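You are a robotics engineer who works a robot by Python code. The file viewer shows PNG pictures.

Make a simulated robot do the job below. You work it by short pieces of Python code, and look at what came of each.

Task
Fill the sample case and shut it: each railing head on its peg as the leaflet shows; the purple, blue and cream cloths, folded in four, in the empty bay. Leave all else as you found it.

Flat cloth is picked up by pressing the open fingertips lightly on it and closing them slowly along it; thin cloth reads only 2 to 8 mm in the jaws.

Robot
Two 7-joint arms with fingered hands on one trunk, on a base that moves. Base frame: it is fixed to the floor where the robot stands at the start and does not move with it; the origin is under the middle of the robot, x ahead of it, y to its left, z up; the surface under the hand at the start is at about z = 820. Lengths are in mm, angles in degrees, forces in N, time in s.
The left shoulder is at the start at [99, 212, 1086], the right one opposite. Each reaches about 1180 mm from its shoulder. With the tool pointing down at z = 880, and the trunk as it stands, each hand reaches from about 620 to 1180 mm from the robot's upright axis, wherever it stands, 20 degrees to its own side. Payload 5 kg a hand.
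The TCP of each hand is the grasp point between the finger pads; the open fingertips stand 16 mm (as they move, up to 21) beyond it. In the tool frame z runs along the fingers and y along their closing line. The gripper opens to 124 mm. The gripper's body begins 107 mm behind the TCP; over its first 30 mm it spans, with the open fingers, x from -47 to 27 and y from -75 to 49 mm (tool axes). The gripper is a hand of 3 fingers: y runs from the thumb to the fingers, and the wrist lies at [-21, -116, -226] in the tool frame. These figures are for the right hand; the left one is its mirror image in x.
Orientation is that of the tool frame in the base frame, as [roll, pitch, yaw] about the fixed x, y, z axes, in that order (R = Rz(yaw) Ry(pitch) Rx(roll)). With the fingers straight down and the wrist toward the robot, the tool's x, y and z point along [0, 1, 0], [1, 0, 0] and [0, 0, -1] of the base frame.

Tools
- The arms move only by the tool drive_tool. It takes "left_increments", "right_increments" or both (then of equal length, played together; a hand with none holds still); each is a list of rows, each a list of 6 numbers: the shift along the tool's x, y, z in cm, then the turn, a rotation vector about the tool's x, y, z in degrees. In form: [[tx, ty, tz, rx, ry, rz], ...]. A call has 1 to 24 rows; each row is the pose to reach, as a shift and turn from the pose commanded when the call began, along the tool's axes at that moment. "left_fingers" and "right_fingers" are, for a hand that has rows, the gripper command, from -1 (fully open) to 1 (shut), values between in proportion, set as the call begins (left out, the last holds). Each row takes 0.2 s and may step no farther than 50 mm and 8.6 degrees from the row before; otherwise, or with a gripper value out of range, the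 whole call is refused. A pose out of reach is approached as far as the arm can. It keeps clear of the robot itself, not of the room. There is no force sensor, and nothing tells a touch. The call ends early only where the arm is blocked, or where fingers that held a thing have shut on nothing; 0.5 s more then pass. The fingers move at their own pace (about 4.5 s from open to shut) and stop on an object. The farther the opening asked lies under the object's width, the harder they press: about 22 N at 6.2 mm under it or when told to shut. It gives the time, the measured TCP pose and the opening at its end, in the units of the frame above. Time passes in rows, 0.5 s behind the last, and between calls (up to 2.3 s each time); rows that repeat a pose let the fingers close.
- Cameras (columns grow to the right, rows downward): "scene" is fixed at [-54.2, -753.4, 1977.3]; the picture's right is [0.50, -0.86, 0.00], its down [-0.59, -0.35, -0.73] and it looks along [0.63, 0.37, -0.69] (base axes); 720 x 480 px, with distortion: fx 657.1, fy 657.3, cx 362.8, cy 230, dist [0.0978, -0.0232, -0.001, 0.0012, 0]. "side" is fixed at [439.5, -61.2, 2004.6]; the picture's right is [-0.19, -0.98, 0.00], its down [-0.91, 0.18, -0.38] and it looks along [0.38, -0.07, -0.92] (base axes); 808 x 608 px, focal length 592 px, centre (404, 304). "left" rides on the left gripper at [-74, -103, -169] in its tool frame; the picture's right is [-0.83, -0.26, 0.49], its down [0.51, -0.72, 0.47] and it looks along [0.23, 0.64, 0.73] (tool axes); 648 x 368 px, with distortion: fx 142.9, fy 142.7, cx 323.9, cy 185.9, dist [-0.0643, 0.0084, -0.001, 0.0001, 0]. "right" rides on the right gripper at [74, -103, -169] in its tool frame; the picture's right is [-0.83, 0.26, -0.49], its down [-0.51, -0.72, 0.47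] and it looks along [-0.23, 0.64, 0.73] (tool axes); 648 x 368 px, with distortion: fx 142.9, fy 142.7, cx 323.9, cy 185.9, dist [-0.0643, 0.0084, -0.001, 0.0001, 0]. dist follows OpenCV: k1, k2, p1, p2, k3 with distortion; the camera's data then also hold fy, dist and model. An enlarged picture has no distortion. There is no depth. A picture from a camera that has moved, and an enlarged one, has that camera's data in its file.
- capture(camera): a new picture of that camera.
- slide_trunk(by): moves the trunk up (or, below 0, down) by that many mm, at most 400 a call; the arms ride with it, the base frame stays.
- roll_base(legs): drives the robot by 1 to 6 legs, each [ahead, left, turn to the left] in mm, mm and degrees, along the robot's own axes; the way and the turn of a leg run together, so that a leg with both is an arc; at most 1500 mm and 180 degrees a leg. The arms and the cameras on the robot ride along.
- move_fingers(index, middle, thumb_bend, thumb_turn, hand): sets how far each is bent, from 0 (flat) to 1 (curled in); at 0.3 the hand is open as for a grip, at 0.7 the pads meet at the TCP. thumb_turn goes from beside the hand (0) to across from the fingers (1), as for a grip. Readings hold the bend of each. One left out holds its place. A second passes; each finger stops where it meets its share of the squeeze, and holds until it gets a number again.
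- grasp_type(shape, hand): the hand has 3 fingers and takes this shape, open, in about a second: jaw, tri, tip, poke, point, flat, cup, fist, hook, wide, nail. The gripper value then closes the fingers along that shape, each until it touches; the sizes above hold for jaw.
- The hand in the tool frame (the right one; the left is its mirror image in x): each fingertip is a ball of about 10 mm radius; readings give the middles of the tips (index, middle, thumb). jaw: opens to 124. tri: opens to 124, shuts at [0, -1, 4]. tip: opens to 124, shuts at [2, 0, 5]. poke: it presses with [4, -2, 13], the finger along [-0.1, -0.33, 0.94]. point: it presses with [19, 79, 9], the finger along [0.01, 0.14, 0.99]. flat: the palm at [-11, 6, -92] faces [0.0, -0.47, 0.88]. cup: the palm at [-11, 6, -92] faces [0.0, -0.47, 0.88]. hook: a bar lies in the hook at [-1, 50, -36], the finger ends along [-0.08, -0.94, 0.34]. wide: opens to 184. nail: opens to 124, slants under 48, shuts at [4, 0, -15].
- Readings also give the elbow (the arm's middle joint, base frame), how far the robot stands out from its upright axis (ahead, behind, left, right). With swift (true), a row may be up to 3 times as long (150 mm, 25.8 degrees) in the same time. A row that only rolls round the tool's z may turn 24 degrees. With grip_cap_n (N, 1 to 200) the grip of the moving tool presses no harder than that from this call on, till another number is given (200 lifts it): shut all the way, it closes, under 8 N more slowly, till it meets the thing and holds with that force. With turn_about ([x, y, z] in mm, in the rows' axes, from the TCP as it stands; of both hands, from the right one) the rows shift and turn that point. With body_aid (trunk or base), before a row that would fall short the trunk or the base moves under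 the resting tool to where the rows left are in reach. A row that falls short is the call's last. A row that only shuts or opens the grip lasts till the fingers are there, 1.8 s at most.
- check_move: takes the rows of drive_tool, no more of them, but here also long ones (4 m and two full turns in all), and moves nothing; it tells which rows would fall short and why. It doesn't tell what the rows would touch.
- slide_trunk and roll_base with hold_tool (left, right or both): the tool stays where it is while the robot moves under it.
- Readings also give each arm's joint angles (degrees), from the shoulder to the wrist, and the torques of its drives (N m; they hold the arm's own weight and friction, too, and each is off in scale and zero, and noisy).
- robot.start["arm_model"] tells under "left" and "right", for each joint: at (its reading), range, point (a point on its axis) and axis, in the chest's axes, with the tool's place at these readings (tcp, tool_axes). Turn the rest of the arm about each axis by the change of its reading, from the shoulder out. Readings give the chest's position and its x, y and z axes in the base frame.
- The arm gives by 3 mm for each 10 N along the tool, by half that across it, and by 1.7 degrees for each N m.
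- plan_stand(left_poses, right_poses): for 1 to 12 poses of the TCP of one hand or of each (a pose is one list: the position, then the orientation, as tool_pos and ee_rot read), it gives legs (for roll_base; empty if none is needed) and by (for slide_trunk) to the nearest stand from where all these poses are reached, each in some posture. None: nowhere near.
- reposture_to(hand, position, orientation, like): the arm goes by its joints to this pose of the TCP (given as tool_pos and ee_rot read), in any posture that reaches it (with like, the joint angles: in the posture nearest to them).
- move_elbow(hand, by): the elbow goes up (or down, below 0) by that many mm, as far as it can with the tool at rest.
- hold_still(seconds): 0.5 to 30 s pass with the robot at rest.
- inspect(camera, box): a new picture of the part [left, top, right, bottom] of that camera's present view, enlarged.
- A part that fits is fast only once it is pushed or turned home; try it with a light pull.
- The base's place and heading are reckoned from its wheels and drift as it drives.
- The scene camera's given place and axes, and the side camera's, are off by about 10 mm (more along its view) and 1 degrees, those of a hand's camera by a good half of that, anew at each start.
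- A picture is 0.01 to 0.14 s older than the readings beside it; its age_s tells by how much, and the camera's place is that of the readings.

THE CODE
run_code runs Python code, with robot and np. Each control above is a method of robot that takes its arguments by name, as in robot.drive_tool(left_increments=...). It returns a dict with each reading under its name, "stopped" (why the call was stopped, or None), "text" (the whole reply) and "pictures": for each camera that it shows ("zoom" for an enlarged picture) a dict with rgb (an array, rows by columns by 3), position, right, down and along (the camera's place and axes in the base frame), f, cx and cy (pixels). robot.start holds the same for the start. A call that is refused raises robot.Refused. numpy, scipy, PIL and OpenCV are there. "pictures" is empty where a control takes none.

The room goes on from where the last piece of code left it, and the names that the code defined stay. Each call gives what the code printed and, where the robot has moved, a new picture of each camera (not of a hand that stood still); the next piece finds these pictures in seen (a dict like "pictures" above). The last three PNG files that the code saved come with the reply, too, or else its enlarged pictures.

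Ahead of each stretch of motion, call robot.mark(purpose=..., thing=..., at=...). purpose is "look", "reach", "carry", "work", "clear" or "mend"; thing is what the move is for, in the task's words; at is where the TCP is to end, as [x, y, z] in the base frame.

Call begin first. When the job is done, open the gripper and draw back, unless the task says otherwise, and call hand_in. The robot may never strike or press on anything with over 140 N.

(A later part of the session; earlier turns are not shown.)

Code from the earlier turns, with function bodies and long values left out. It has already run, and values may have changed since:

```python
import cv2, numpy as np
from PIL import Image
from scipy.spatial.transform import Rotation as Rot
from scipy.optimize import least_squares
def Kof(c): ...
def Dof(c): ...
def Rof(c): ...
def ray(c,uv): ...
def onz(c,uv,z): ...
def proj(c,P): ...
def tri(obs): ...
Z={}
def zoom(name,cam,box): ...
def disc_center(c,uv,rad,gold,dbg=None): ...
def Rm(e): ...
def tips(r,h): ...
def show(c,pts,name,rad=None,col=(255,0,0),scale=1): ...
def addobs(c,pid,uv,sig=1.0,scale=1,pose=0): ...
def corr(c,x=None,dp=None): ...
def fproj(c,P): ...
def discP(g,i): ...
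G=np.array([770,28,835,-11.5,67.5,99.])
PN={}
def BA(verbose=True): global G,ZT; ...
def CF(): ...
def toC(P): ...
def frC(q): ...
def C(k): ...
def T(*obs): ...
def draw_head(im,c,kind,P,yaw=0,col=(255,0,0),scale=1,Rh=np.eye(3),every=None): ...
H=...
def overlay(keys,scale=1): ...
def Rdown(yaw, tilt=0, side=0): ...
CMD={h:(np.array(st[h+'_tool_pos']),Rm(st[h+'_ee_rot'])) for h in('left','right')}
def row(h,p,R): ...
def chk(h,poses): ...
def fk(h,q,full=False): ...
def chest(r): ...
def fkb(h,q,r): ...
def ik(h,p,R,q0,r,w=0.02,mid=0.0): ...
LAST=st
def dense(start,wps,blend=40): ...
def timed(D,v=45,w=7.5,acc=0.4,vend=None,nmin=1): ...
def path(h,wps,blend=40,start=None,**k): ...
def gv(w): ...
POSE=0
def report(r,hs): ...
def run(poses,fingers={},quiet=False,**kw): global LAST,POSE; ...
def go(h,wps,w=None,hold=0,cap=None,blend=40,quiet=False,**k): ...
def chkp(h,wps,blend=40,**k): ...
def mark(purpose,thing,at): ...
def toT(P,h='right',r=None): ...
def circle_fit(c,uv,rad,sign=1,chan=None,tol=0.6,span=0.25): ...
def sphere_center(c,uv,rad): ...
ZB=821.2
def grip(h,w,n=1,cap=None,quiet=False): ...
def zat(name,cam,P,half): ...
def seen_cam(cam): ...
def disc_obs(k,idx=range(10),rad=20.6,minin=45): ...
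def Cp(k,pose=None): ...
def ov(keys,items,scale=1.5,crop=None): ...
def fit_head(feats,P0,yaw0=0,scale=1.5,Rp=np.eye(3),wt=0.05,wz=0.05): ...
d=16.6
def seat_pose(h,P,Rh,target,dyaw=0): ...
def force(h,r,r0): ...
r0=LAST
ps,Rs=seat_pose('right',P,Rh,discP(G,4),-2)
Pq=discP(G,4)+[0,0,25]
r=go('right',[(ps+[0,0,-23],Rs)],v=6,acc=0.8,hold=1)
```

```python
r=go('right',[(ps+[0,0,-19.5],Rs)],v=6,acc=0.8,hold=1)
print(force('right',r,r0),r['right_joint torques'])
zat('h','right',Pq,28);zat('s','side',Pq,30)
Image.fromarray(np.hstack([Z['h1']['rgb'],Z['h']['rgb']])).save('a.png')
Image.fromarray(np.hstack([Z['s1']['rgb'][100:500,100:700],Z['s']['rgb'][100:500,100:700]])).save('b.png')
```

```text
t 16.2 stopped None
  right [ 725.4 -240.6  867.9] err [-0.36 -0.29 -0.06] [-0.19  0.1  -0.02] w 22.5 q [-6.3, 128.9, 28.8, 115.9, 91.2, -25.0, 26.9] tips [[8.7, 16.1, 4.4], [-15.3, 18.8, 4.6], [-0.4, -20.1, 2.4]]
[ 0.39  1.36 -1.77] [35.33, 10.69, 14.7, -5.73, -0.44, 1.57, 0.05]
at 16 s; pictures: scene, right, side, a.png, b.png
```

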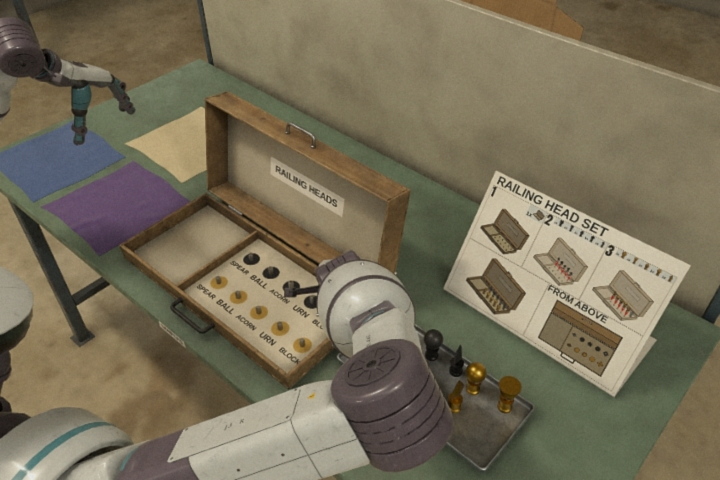

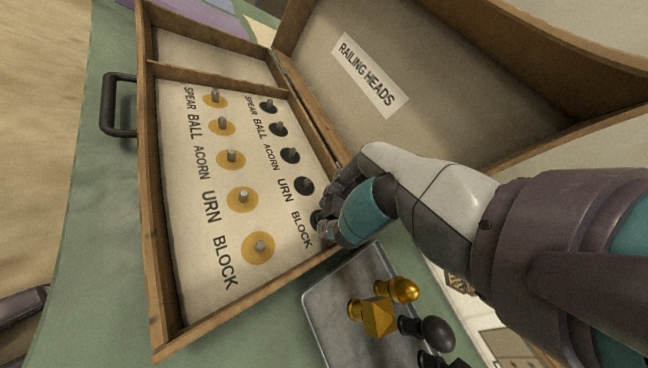

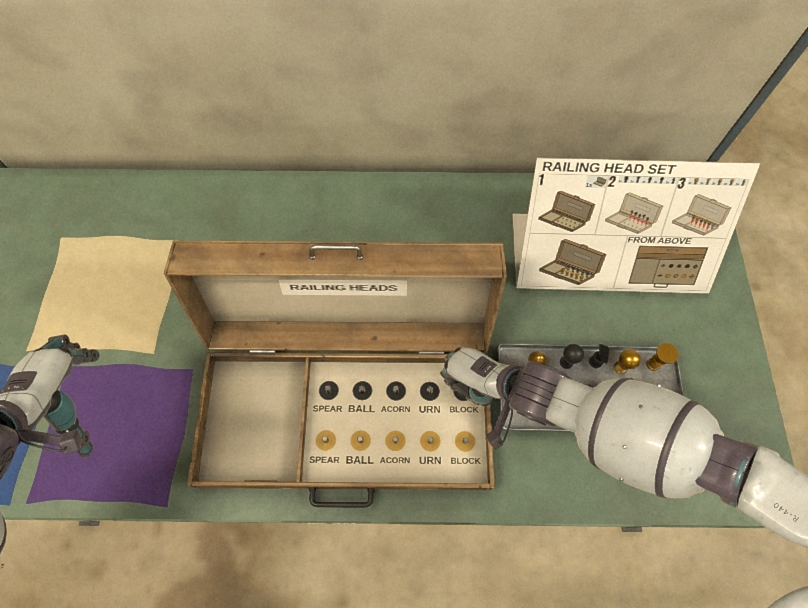

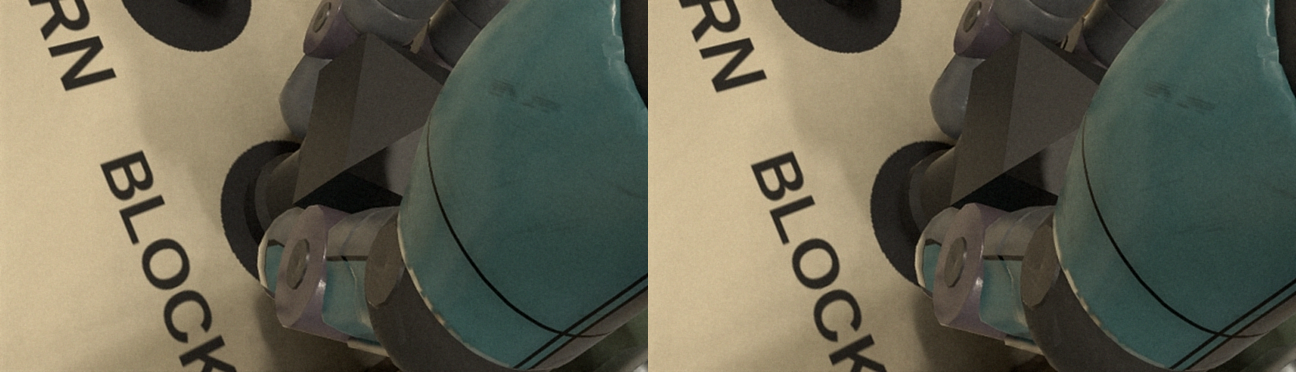

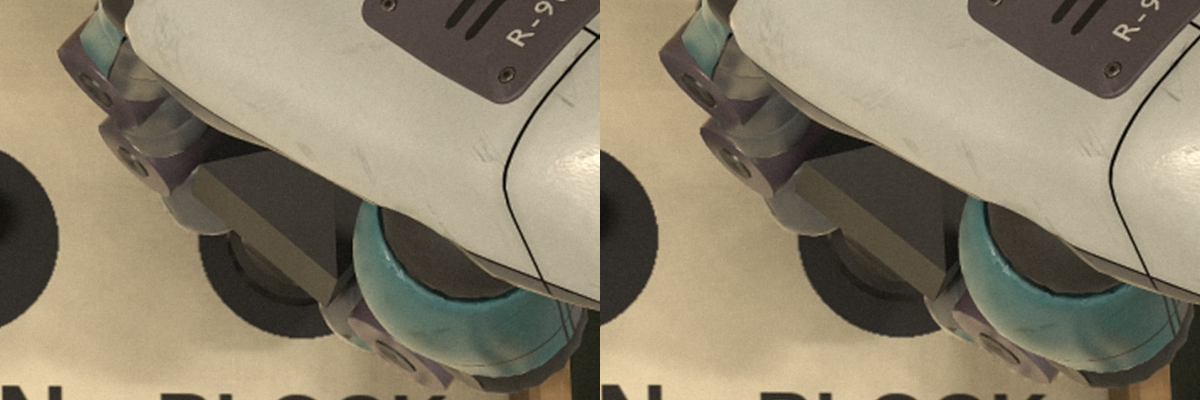

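```python
def finger_pts(w):
    t=w/2+10.5;out=[]
    for x in (8.3,-15.2):
        ch=np.array([[x,t,5],[x,t+10,-8],[x*1.2+0.5,t*0.5+35,-39],[x*1.2,42,-80]])
        for a,b in zip(ch[:-1],ch[1:]): out+=[(*(a+(b-a)*f),10.5 if a[2]>0 else 12) for f in np.linspace(0,1,5)]
    ch=np.array([[0,-t-1,3,10.5],[0,-t-9,-17,12.5],[0,-t*0.5-30,-48,15],[-3,-45,-75,23]])
    for a,b in zip(ch[:-1],ch[1:]): out+=[tuple(a+(b-a)*f) for f in np.linspace(0,1,5)]
    return np.array(out)
def head_pts(kind,P,yaw):
    a=np.linspace(0,2*np.pi,24,endpoint=False);pts=[]
    prof={'ball':[(57.5+20.3*np.sin(t),20.3*np.cos(t)) for t in np.radians(np.arange(-60,91,15))],'urn':[(45,14),(55,16.5),(63,19),(70,21),(75,21),(75,10)],'acorn':[(42,15),(47,18.3),(52,18),(60,14.5),(68,11),(75,3)],'block':[],'spear':[]}[kind]
    for h,r in [(2,14),(15,12),(29,14)]+prof: pts+=list(np.c_[r*np.cos(a),r*np.sin(a),h+0*a])
    if kind=='block':
        for h in(37,48,59):
            for s in np.linspace(-16.6,16.6,7): pts+=[(s,16.6,h),(s,-16.6,h),(16.6,s,h),(-16.6,s,h)]
        pts.append((0,0,69))
    if kind=='spear':
        for h,k in [(45,.6),(53,1),(62,.78),(71,.53),(80,.3),(89,.05)]:
            for s in np.linspace(-1,1,9): pts+=[(5*k*(1-abs(s)),22.5*k*s,h),(-5*k*(1-abs(s)),22.5*k*s,h)]
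    return np.array(pts)@Rot.from_euler('z',yaw,degrees=True).as_matrix().T+P
def clear(p,R,w,others,up=60):
    F=finger_pts(w);X=F[:,:3]@R.T+p;best=(1e9,None)
    for n,pts in others.items():
        d=min((np.linalg.norm((X+[0,0,dz])[:,None]-pts[None],axis=2)-F[:,3:]).min() for dz in range(0,up,8))
        if d<best[0]:best=(round(float(d),1),n)
    return best
GH={'urn':(68,54),'ball':(57.5,53),'acorn':(48,49),'block':(48,48),'spear':(56,30)}
order=['k_urn','k_acorn','k_ball','k_spear','g_block','g_urn','g_acorn','g_ball','g_spear']
for j,n in enumerate(order):
    oth={m:head_pts(m[2:],np.array([*H[m][:2],ZB]),H[m][2]) for m in order[j+1:]};h,w=GH[n[2:]]
    if not oth: continue
    print(n,[(y,clear(np.array([*H[n][:2],ZB+h])-Rdown(y)@[-3.4,0.5,4.3],Rdown(y),w,oth)[0]) for y in [-110,-90,-75,-60,-45,-36,-20,-10,0,10,20,30,45,60,75,90]])
```

```text
k_urn [(-110, 18.1), (-90, 12.5), (-75, 2.8), (-60, -3.8), (-45, -5.7), (-36, 0.6), (-20, -7.3), (-10, -0.5), (0, 7.0), (10, 12.0), (20, 8.2), (30, 7.5), (45, 9.0), (60, 7.6), (75, 13.1), (90, 21.0)]
k_acorn [(-110, 16.4), (-90, 18.3), (-75, 16.7), (-60, 13.8), (-45, 16.8), (-36, 14.0), (-20, 5.8), (-10, 3.5), (0, 4.5), (10, 5.7), (20, 3.5), (30, 4.5), (45, 11.5), (60, 22.1), (75, 23.1), (90, 20.7)]
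k_ball [(-110, -2.0), (-90, -1.4), (-75, -0.4), (-60, 5.7), (-45, 15.5), (-36, 21.4), (-20, 31.2), (-10, 37.9), (0, 38.8), (10, 32.2), (20, 25.6), (30, 19.3), (45, 11.0), (60, 3.2), (75, 0.2), (90, 1.6)]
k_spear [(-110, -10.9), (-90, -9.5), (-75, -7.3), (-60, -0.2), (-45, 6.7), (-36, 11.0), (-20, 18.6), (-10, 23.3), (0, 19.0), (10, 14.3), (20, 8.9), (30, 3.8), (45, -3.0), (60, -7.5), (75, -8.7), (90, -5.1)]
g_block [(-110, 33.3), (-90, 20.9), (-75, 11.7), (-60, 2.4), (-45, -5.9), (-36, -8.9), (-20, -4.6), (-10, -8.0), (0, -8.7), (10, -4.5), (20, 1.2), (30, 7.5), (45, 16.7), (60, 26.0), (75, 35.3), (90, 36.0)]
g_urn [(-110, 6.2), (-90, 1.5), (-75, 4.4), (-60, 11.3), (-45, 20.6), (-36, 26.6), (-20, 37.3), (-10, 41.6), (0, 35.1), (10, 28.4), (20, 21.7), (30, 15.3), (45, 6.9), (60, 0.4), (75, -1.2), (90, -0.2)]
g_acorn [(-110, 100.2), (-90, 99.8), (-75, 101.0), (-60, 107.2), (-45, 116.7), (-36, 123.6), (-20, 136.4), (-10, 143.5), (0, 148.2), (10, 140.9), (20, 133.3), (30, 125.8), (45, 115.8), (60, 108.3), (75, 104.3), (90, 104.3)]
g_ball [(-110, 30.5), (-90, 37.0), (-75, 29.3), (-60, 21.1), (-45, 12.4), (-36, 6.7), (-20, -4.5), (-10, -9.0), (0, -3.2), (10, 3.6), (20, 10.0), (30, 15.8), (45, 24.4), (60, 32.4), (75, 32.7), (90, 24.6)]
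at 16 s; pictures: none, as the robot has not moved
```

```python
OFFT=np.array([1.6,-0.2,0.8])   # true minus told near the tray
def grasp_pose(n,yaw,h,b=(-3.4,0.3,4.3)):
    R=Rdown(yaw);return np.array([*H[n][:2],ZB+h])-R@np.array(b)-OFFT,R
p0,R0=CMD['right']
mark('carry','black block railing head',p0+[0,0,-5])
go('right',[(p0+[0,0,-5.5],R0)],v=6,acc=0.8)
mark('clear','black block railing head',p0+[0,0,100])
grip('right',54)
pg,Rg=grasp_pose('k_urn',11,68)
p0,R0=CMD['right']
wp=[(np.array([p0[0],p0[1],965]),R0,35),(np.array([pg[0],pg[1],965]),Rg,35),(pg+[0,0,32],Rg)]
chkp('right',wp)
mark('reach','black urn railing head',pg)
r=go('right',wp)
Pq=discP(G,4)+[0,0,30];zat('s','side',Pq,45);zat('c','scene',Pq,40);
zat('h','right',[*H['k_urn'][:2],870],45)
PN['right',POSE]=np.r_[OFFT,0,0,0]
ov(['s','c','h'],[('block',discP(G,4),G[3]+45),('urn',[*H['k_urn'][:2],ZB],0)],1.5)
```

```text
t 16.9 stopped None
  right [ 725.2 -240.4  864.4] err [-0.56 -0.09  1.94] [-0.23 -0.04 -0.03] w 22.5 q [-6.7, 129.0, 28.7, 115.9, 90.4, -24.6, 27.6] tips [[8.7, 16.1, 4.4], [-15.3, 18.8, 4.6], [-0.4, -20.1, 2.4]]
t 18.5 stopped None
  right [ 725.3 -240.6  862.4] err [-0.46 -0.29 -0.06] [-0.23 -0.04 -0.03] w 53.4 q [-6.8, 129.0, 28.6, 115.9, 90.0, -24.4, 27.9] tips [[7.2, 35.7, 3.6], [-14.9, 36.2, 5.2], [0.1, -36.3, 2.7]]
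12 rows: every row is in reach
t 21.4 stopped None
  right [ 607.5 -523.3  925. ] err [-0.38 -0.15  0.3 ] [-0.   0.  -0.2] w 54.0 q [28.6, 72.8, 29.2, 117.9, 77.6, -79.8, 9.1] tips [[7.2, 35.7, 3.6], [-14.9, 36.2, 5.2], [0.1, -36.3, 2.7]]
at 21 s; pictures: scene, right, side, a.png, b.png, c.png
```

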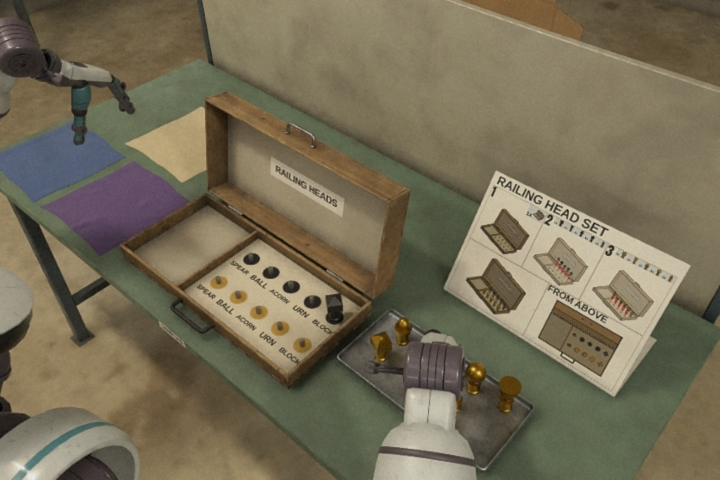

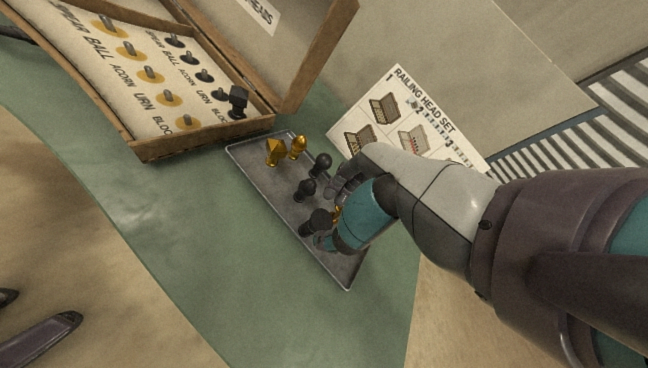

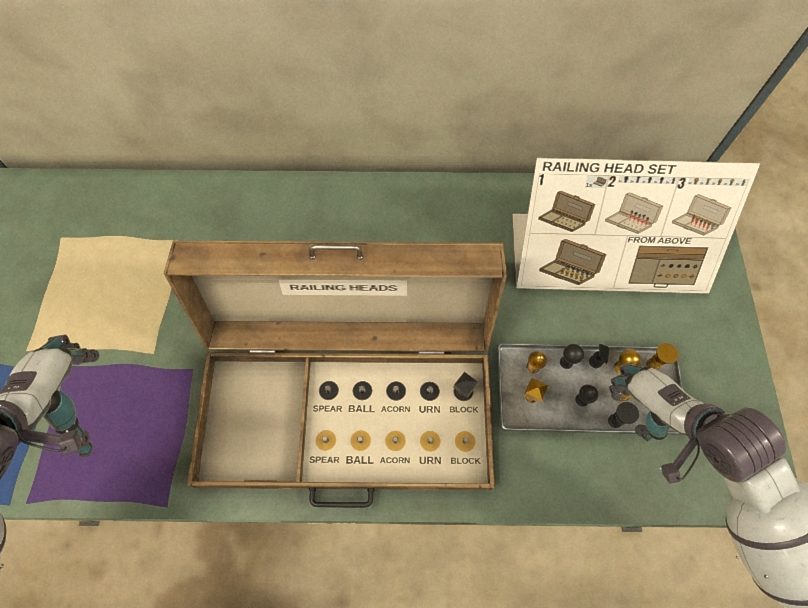

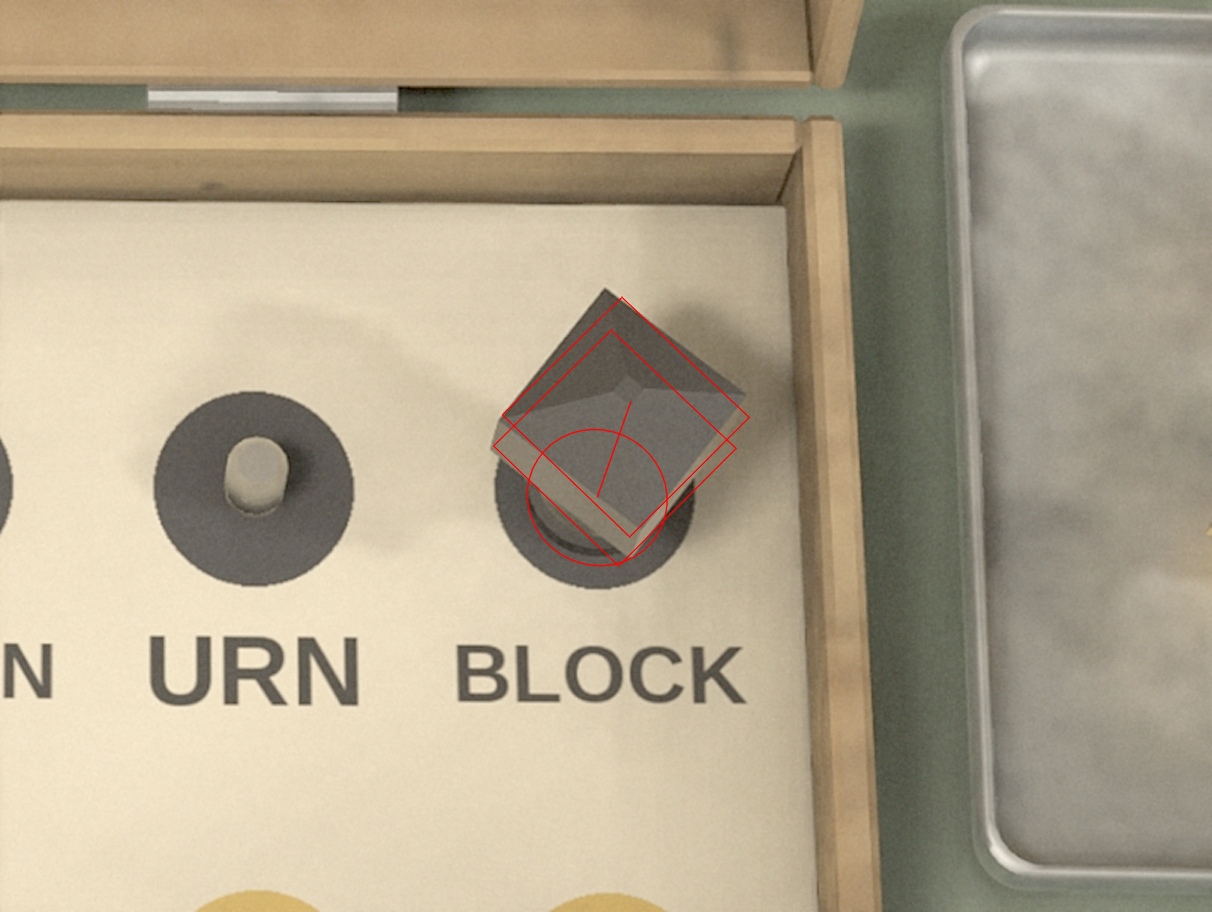

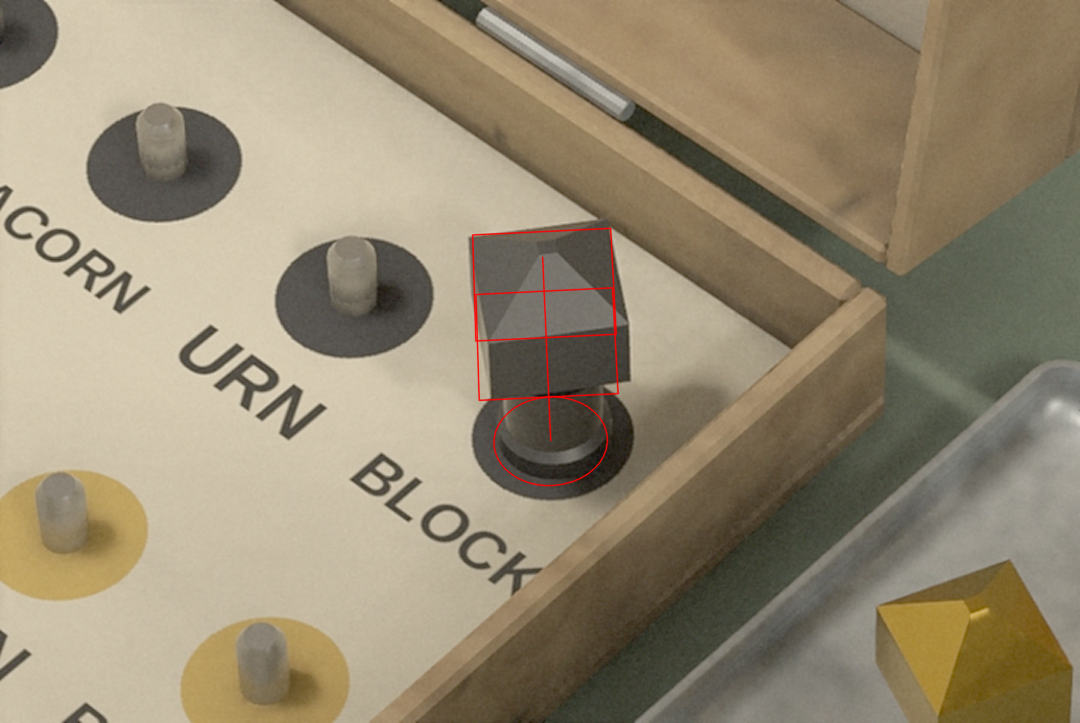

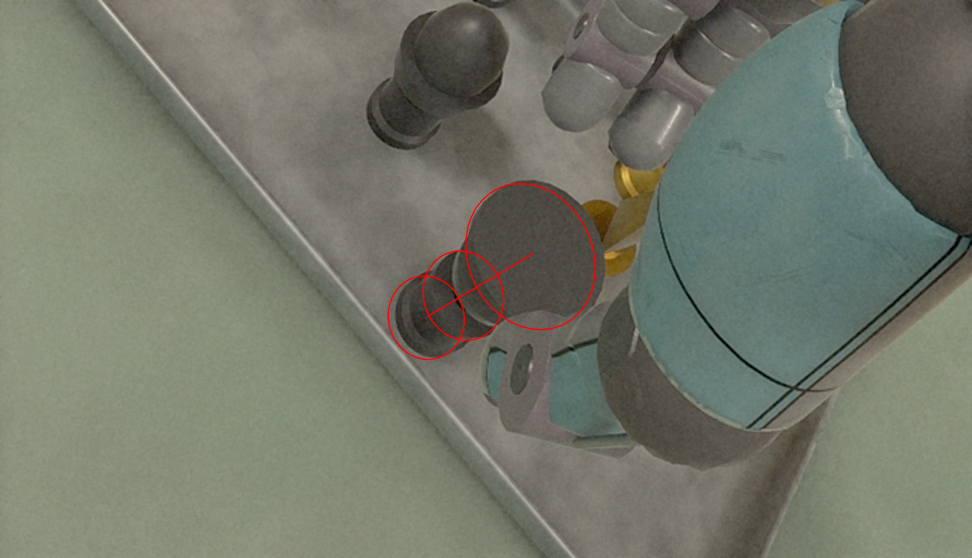

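```python
G0=G.copy()
def update_case(idx=range(10)):
    global G
    zoom('gp','side',[305,360,490,480]);D=disc_obs('gp',idx,rad=20,minin=25);c=C('gp')
    W=np.array([onz(c,v[0],G[2])[:2] for v in D.values()]);ids=list(D)
    def f(x): g=G.copy();g[[0,1,3]]=x;return (np.array([discP(g,i)[:2] for i in ids])+SB-W).ravel()
    s=least_squares(f,G[[0,1,3]]);old=G.copy();G[[0,1,3]]=s.x;print('case',ids,'moved',(G-old)[[0,1,3]],'rms',np.sqrt(np.mean(s.fun**2)).round(2))
SB=np.mean([v[1] for v in disc_obs('sd_pegs',rad=20).values()],0);print('side bias',SB)
update_case()
feats=[('s','pt',(d,d,59),(499,419)),('s','pt',(d,-d,59),(605,289)),('s','pt',(-d,-d,59),(746,395)),('s','pt',(-d,d,37),(631,557)),('s','pt',(d,d,37),(490,449)),
('c','pt',(d,d,59),(469,238)),('c','pt',(d,-d,59),(607,219)),('c','pt',(-d,-d,59),(627,324)),('c','pt',(-d,-d,37),(631,380)),('c','pt',(-d,d,37),(492,399)),
('c','ring',(0,14),[(500,440),(520,468),(555,478),(590,466),(609,435)])]
P,Rh=fit_head(feats,discP(G,4),G[3]+45,wz=0.001)
zoom('c','scene',[305,295,365,335])
for i,v in disc_obs('c',[3,4],rad=20,minin=25).items(): print(i,v[1:])
ov(['c'],[('block',P,0,Rh)],1.5);Image.fromarray((255*(cv2.resize(Z['c']['rgb'],None,fx=2,fy=2,interpolation=cv2.INTER_CUBIC)/255.)**0.5).astype(np.uint8)).save('b.png')
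```

```text
side bias [ 0.13 -0.03]
case [0, 1, 2, 3, 4, 5, 6, 7, 8, 9] moved [0.4  0.36 0.18] rms 0.01
base [ 728.11 -240.25  833.84] rel [ 1.79  0.57 -0.25] tilt [ 0.76 -1.12] yaw 40.1 rms 0.29 sd [0.29 0.24 0.26 0.27 0.29 0.27]
4 (array([ 0.17, -0.  ]), np.float64(20.1073959327921), 55)
at 21 s; pictures: a.png, b.png
```

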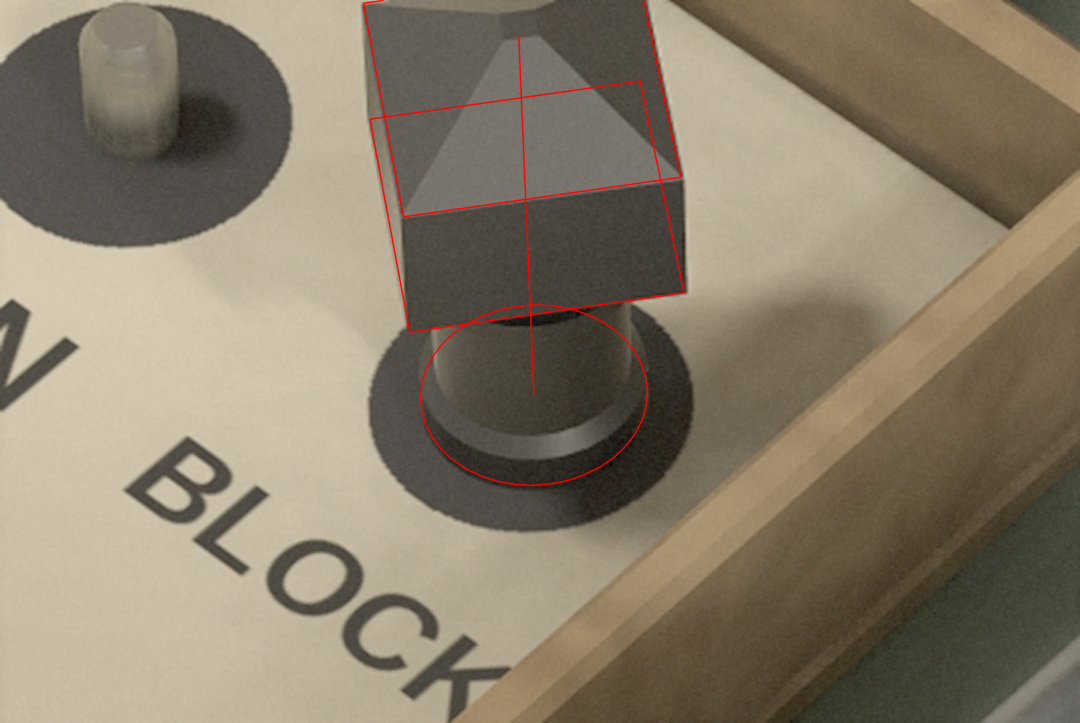

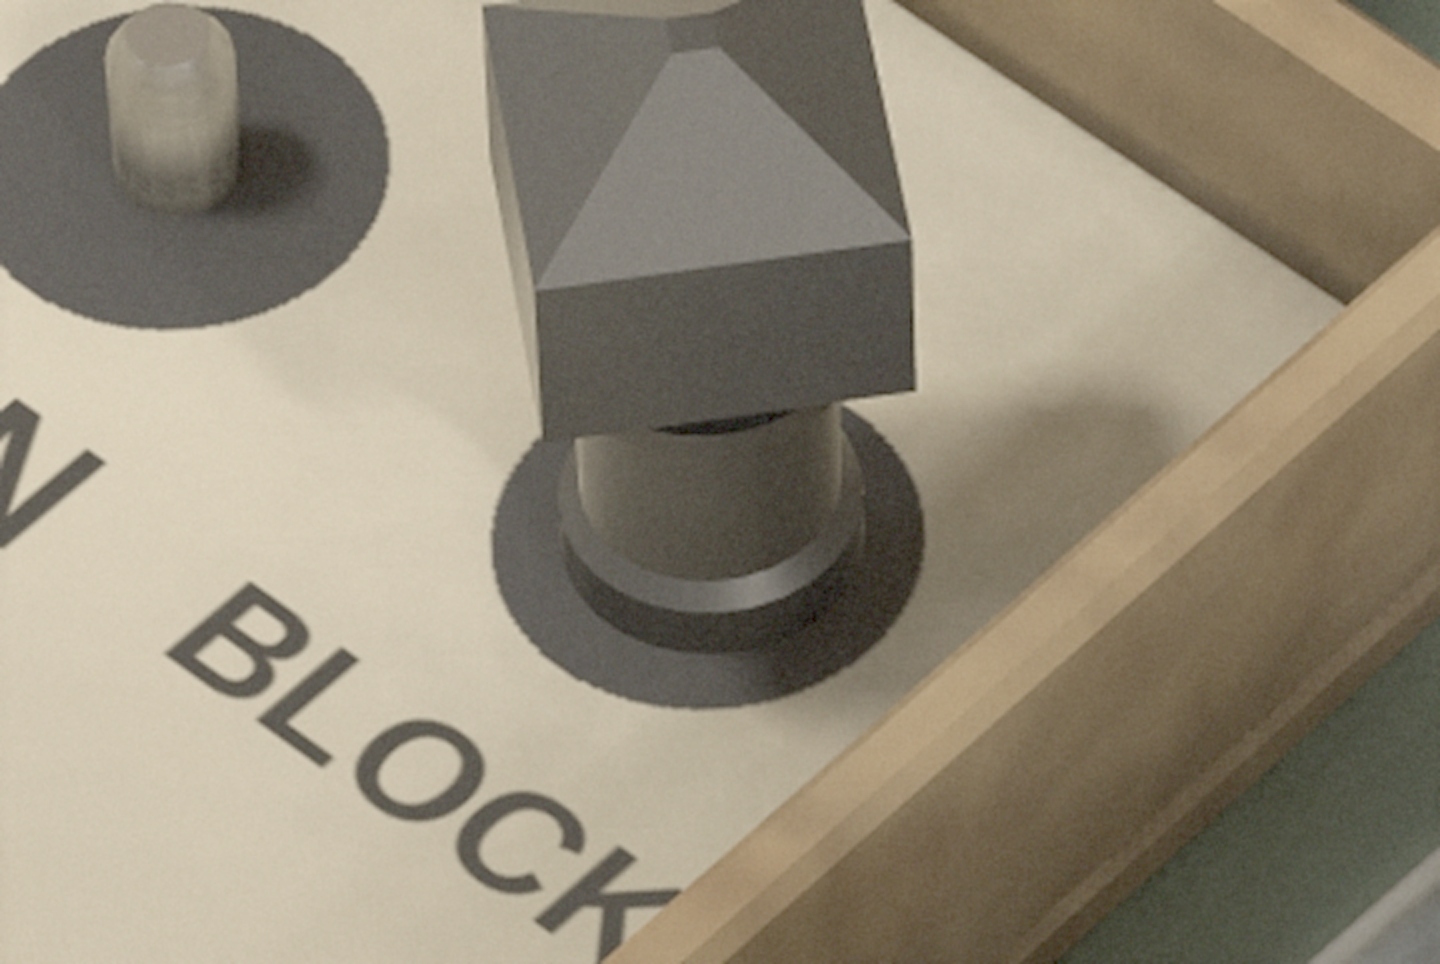

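```python
for n in H: H[n][0]+=0.7;H[n][1]-=0.3
NAME=lambda n:('black ' if n[0]=='k' else 'gold ')+n[2:]+' railing head'
PEG=lambda n:['spear','ball','acorn','urn','block'].index(n[2:])+(5 if n[0]=='g' else 0)
OFFP=np.array([-1.7,0.8,0.1])
def pick_carry(n,yaw,yaw2,h,cap=12,b=(-3.4,0.3,4.3),bb=None,zc=None,dxy=(0,0)):
    pg,Rg=grasp_pose(n,yaw,h,b);pg=pg+[*dxy,0]
    mark('reach',NAME(n),pg)
    if np.linalg.norm(CMD['right'][0]-pg)>0.5: go('right',[(pg+[0,0,20],Rg),(pg,Rg)],v=22,quiet=True)
    grip('right',0,cap=cap)
    bt=np.array([b[0],b[1]-0.6,b[2]+h]) if bb is None else np.array(bb)
    R1=Rdown(yaw2);ph=discP(G,PEG(n))+[0,0,26]-R1@bt-OFFP;zc=zc or 935+bt[2]
    mark('carry',NAME(n),ph-[0,0,26])
    return go('right',[(np.array([pg[0],pg[1],zc+10]),Rg,40),(np.array([ph[0],ph[1],zc]),R1,40),(ph,R1)])
def pnp_hand(h='right'):
    c=seen_cam(h);c['cam']=h;uv=proj(corr(c),np.array([discP(G,i) for i in range(10)]))
    ok=(uv[:,0]>15)&(uv[:,0]<345)&(uv[:,1]>15)&(uv[:,1]<353);u=uv[ok]
    lo=np.maximum(u.min(0)-22,0);hi=np.minimum(u.max(0)+22,[648,368])
    zoom('hd',h,[int(lo[0]),int(lo[1]),int(hi[0]),int(hi[1])]);D=disc_obs('hd',rad=20,minin=30)
    def f(x):
        c=corr(Z['hd'],None,x);return np.r_[np.concatenate([(proj(c,discP(G,i))-v[0])/0.4 for i,v in D.items()]),(x[:3]-OFFP)/2,x[3:]/0.2]
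    s=least_squares(f,np.r_[OFFP,0,0,0],loss='soft_l1');PN[h,POSE]=s.x;print('pnp',list(D),s.x,'rms',np.sqrt(np.mean(s.fun[:-6]**2)).round(2))
def look_hover(n,h,yaw=0):
    update_case([i for i in range(10) if i!=PEG(n)]);pnp_hand()
    P0=discP(G,PEG(n))+[0,0,26];Pq=P0+[0,0,25]
    zat('s','side',Pq,30);zat('h','right',Pq,33);ov(['s','h'],[(n[2:],P0,yaw)]);return P0
r=pick_carry('k_urn',11,22,68,dxy=(0,-0.5))
P0=look_hover('k_urn',68)
```

```text
t 25.2 stopped None
  right [ 608.7 -524.8  892.8] err [ 0.12 -0.85  0.1 ] [-0.02  0.1  -0.2 ] w 27.9 q [26.9, 70.4, 28.4, 118.1, 75.1, -78.3, 8.0] tips [[9.7, 22.9, 4.9], [-16.0, 21.8, 4.8], [-1.0, -25.2, 2.9]]
t 28.7 stopped None
  right [ 741.2 -171.5  932.9] err [ 0.53 -0.13  0.61] [-0.13  0.06  0.2 ] w 25.0 q [-5.9, 135.9, 37.8, 116.2, 85.0, -35.2, 49.0] tips [[7.6, 19.9, 4.5], [-16.1, 20.4, 4.9], [0.1, -21.3, 2.5]]
case [0, 1, 2, 5, 6, 7, 8, 9] moved [-0. -0.  0.] rms 0.02
pnp [0, 1, 2, 3, 4, 5, 6, 7, 8, 9] [-2.76  2.36 -0.18  0.02  0.06  0.18] rms 0.13
at 29 s; pictures: scene, right, side, a.png, b.png
```

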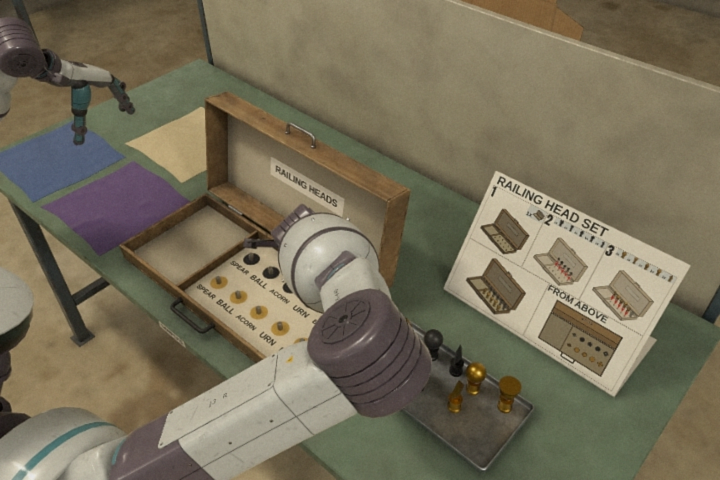

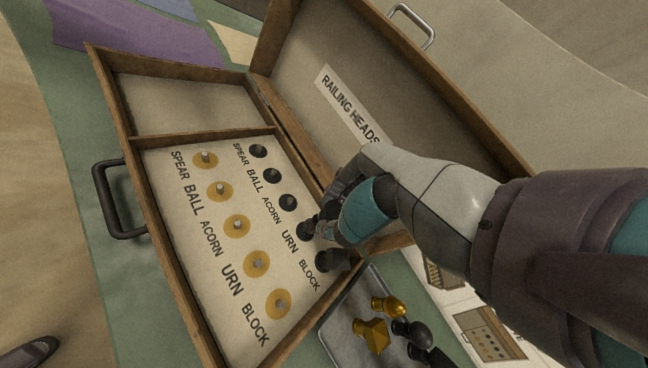

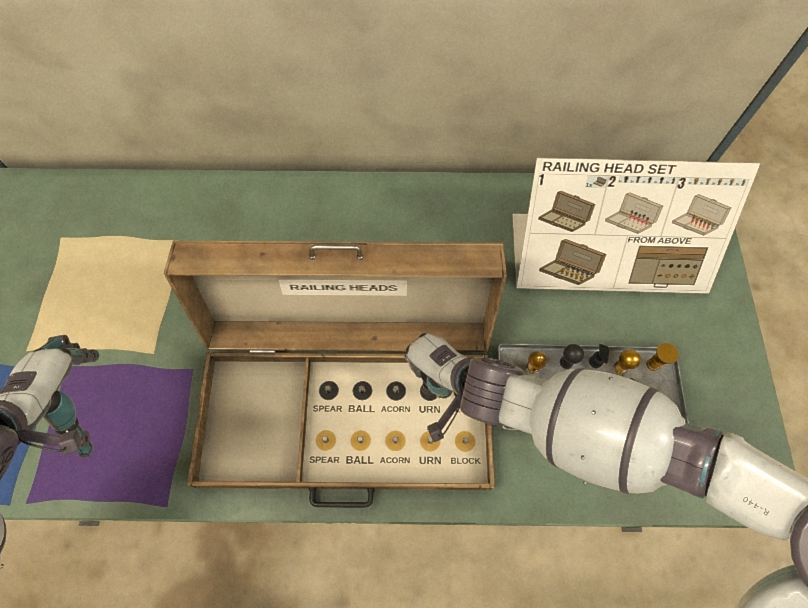

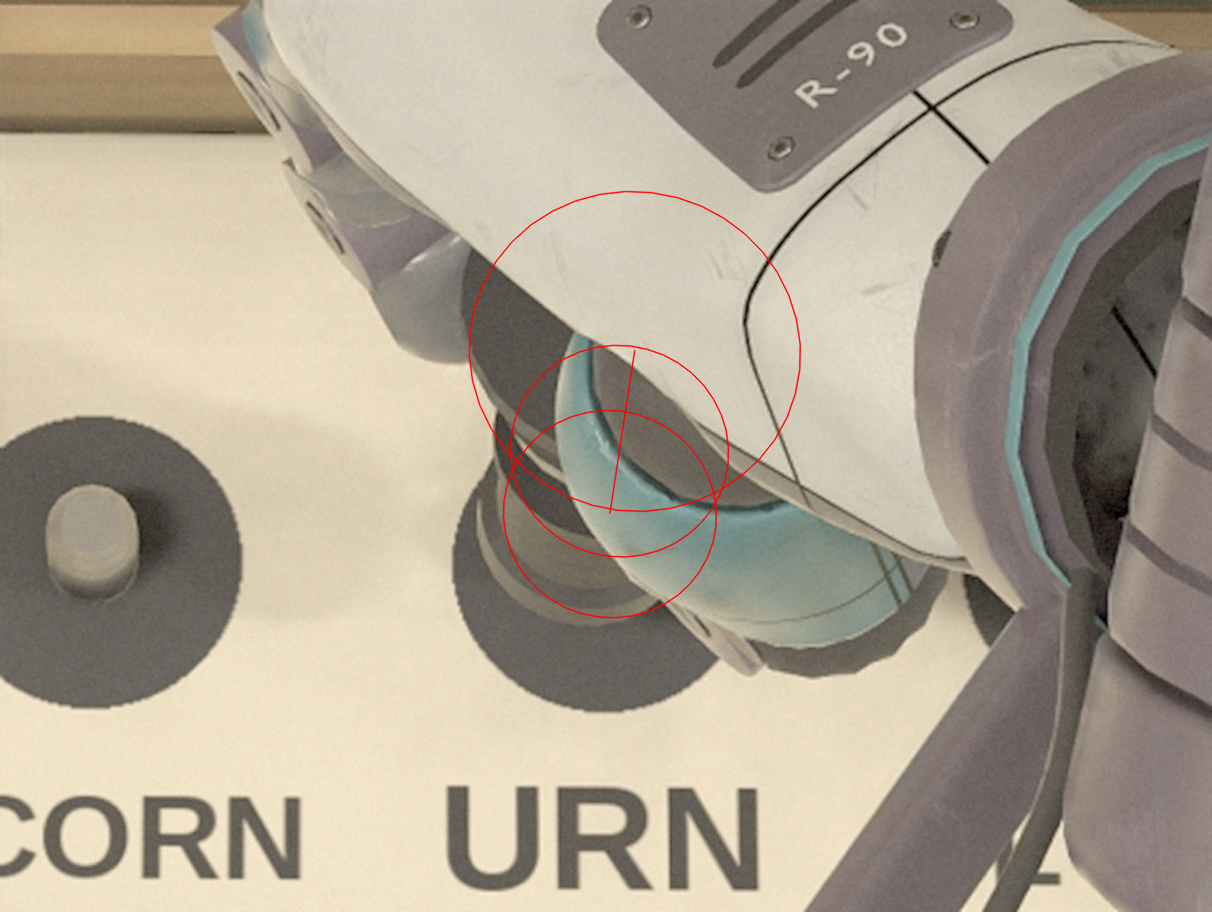

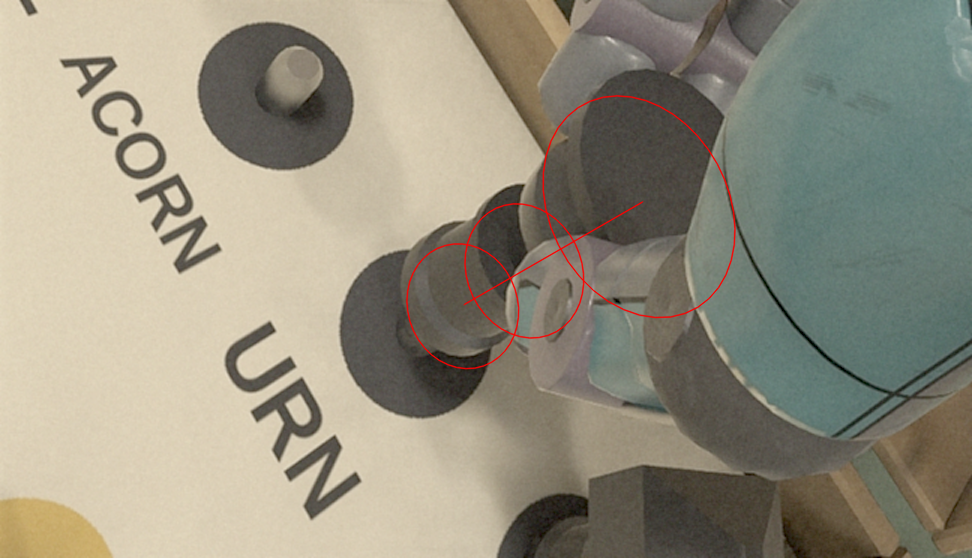

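```python
feats=[('s','ring',(0,14),[(477,520),(495,578),(535,610),(585,626),(640,615)]),('s','ring',(75,21),[(463,315),(478,375),(505,410),(545,433),(470,255)]),
('h','ring',(0,14),[(401,280),(412,245),(410,322),(445,354)]),('h','ring',(75,21),[(581,150),(595,100),(625,75),(660,71),(700,92),(592,200),(612,238)])]
P,Rh=fit_head(feats,P0,wz=0.01)
ov(['s','h'],[('urn',P,0,Rh)])
```

```text
base [ 737.14 -169.55  867.08] rel [-2.83  4.28  6.98] tilt [3.59 5.33] yaw 2.6 rms 0.31 sd [ 0.23  0.16  0.49  0.15  0.2  25.38]
at 29 s; pictures: a.png, b.png
```

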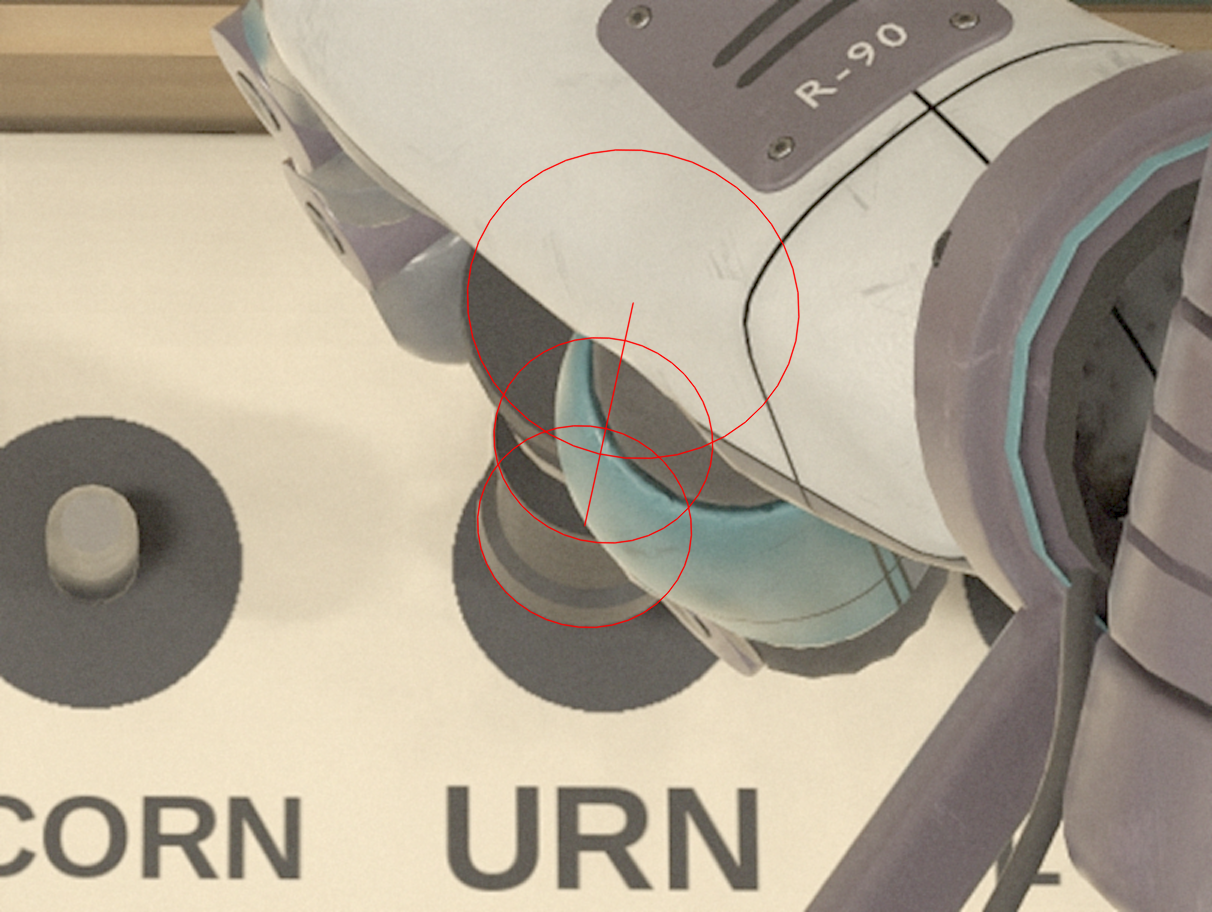

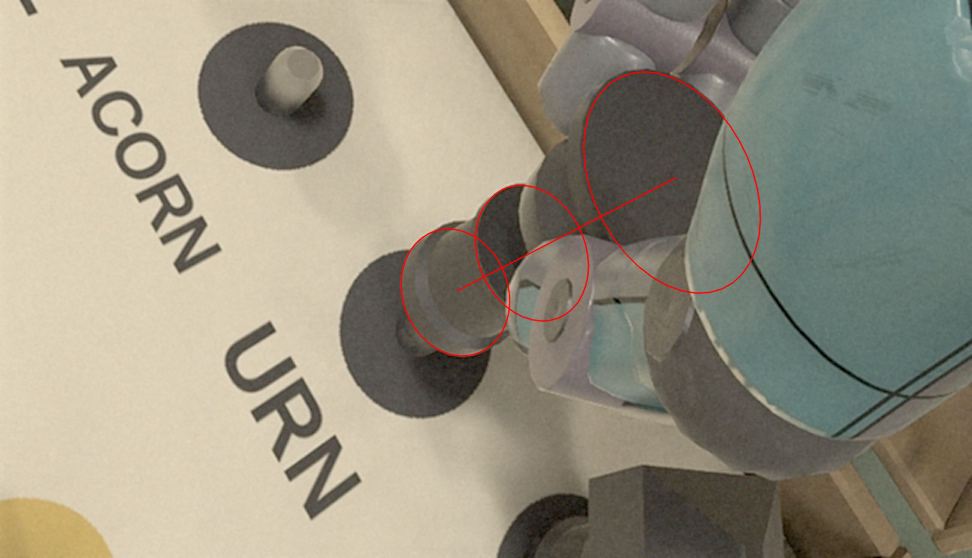

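```python
def place(n,P,Rh,dyaw=0,press=1.5,yaw=0):
    r0=LAST;i=PEG(n);print('in-hand base',toT(P-PN['right',POSE][:3]));pn=PN['right',POSE]
    e=np.array(LAST['right_tool_pos'])-CMD['right'][0]
    ps,Rs=seat_pose('right',P,Rh,discP(G,i),dyaw)
    mark('carry',NAME(n),ps)
    r=go('right',[(ps+[0,0,21],Rs,2),(ps+[0,0,-press],Rs)],v=8,w=4,acc=0.8);print('force',force('right',r,r0))
    PN['right',POSE]=pn;Pq=discP(G,i)+[0,0,25];zat('s','side',Pq,30);zat('h','right',Pq,33)
    ov(['h'],[(n[2:],discP(G,i),yaw)],1.5);return r
r=place('k_urn',P,Rh)
```

```text
in-hand base [ 0.22 -1.24 65.65]
t 30.3 stopped None
  right [ 737.4 -171.2  900.3] err [-0.03  0.37  2.46] [-0.01 -0.22 -0.01] w 25.0 q [-10.5, 134.2, 40.1, 120.6, 65.0, -39.0, 62.5] tips [[8.0, 19.0, 3.8], [-16.1, 20.4, 4.9], [0.1, -21.3, 2.5]]
force [0.43 1.06 2.56]
at 30 s; pictures: scene, right, side, a.png
```

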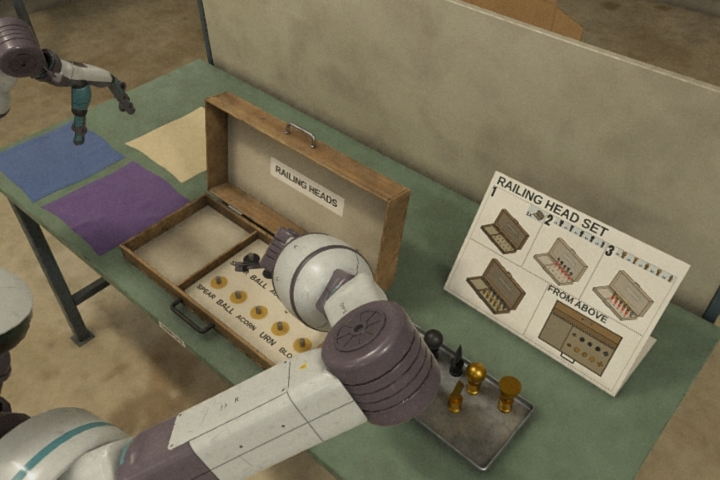

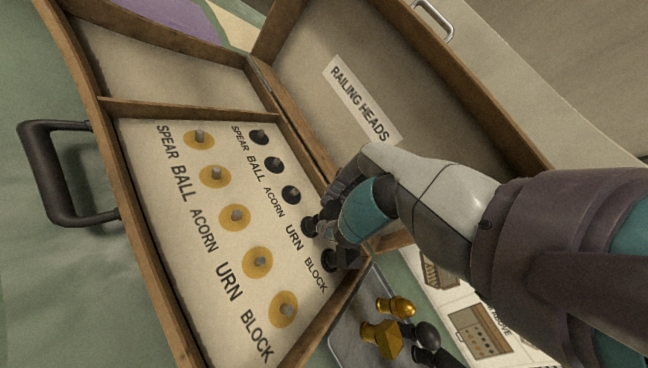

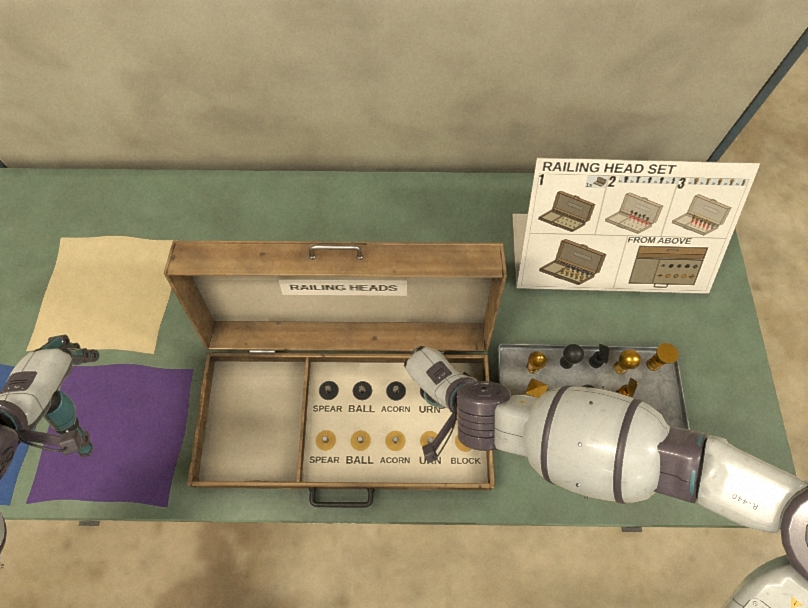

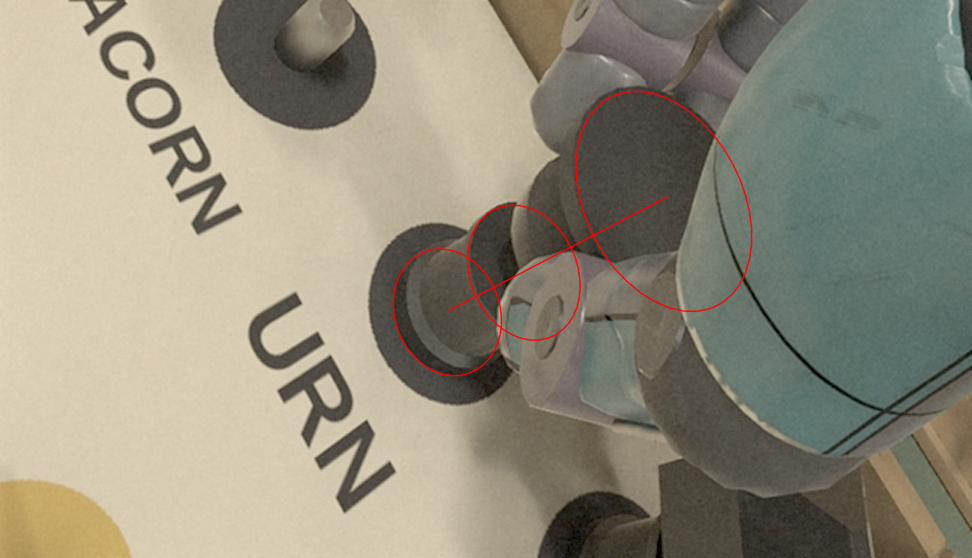

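```python
def release_and_reach(n_old,w_old,n,yaw,h,w,b=(-3.4,0.3,4.3),zc=962,hov=None):
    p0,R0=CMD['right'];mark('clear',NAME(n_old),[p0[0],p0[1],zc])
    grip('right',w_old,quiet=True)
    pg,Rg=grasp_pose(n,yaw,h,b);hov=hov or ZB+{'ball':78,'urn':75,'acorn':76,'block':69,'spear':89}[n[2:]]+24-pg[2]
    wp=[(np.array([p0[0],p0[1],zc]),R0,25),(np.array([pg[0],pg[1],zc]),Rg,25),(pg+[0,0,hov],Rg)]
    mark('reach',NAME(n),pg)
    ps=path('right',wp)
    if abs(w-w_old)>2.5:
        run({'right':ps[:4]},quiet=True);r=run({'right':ps[4:]},{'right':gv(w)})
    else: r=run({'right':ps})
    zat('h','right',[*H[n][:2],870],40);zat('c','scene',discP(G,PEG(n_old))+[0,0,30],50)
    PN['right',POSE]=np.r_[OFFT,0,0,0]
    ov(['h','c'],[(n_old[2:],discP(G,PEG(n_old)),G[3]+(45 if 'block' in n_old else 0))]+[(m[2:],[*H[m][:2],ZB],H[m][2]) for m in H if m not in DONE],1.5);return r
DONE=['k_block','k_urn']
r=release_and_reach('k_urn',54,'k_ball',5,57.5,54)
```

```text
t 35.4 stopped None
  right [ 745.3 -465.4  923.1] err [-0.73 -0.43 -0.1 ] [ 0.2   0.02 -0.2 ] w 52.9 q [3.9, 110.6, 27.5, 106.6, 87.7, -45.2, 29.3] tips [[7.9, 36.1, 4.6], [-16.1, 35.9, 4.6], [0.4, -38.2, 4.0]]
at 35 s; pictures: scene, right, side, a.png, b.png
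```

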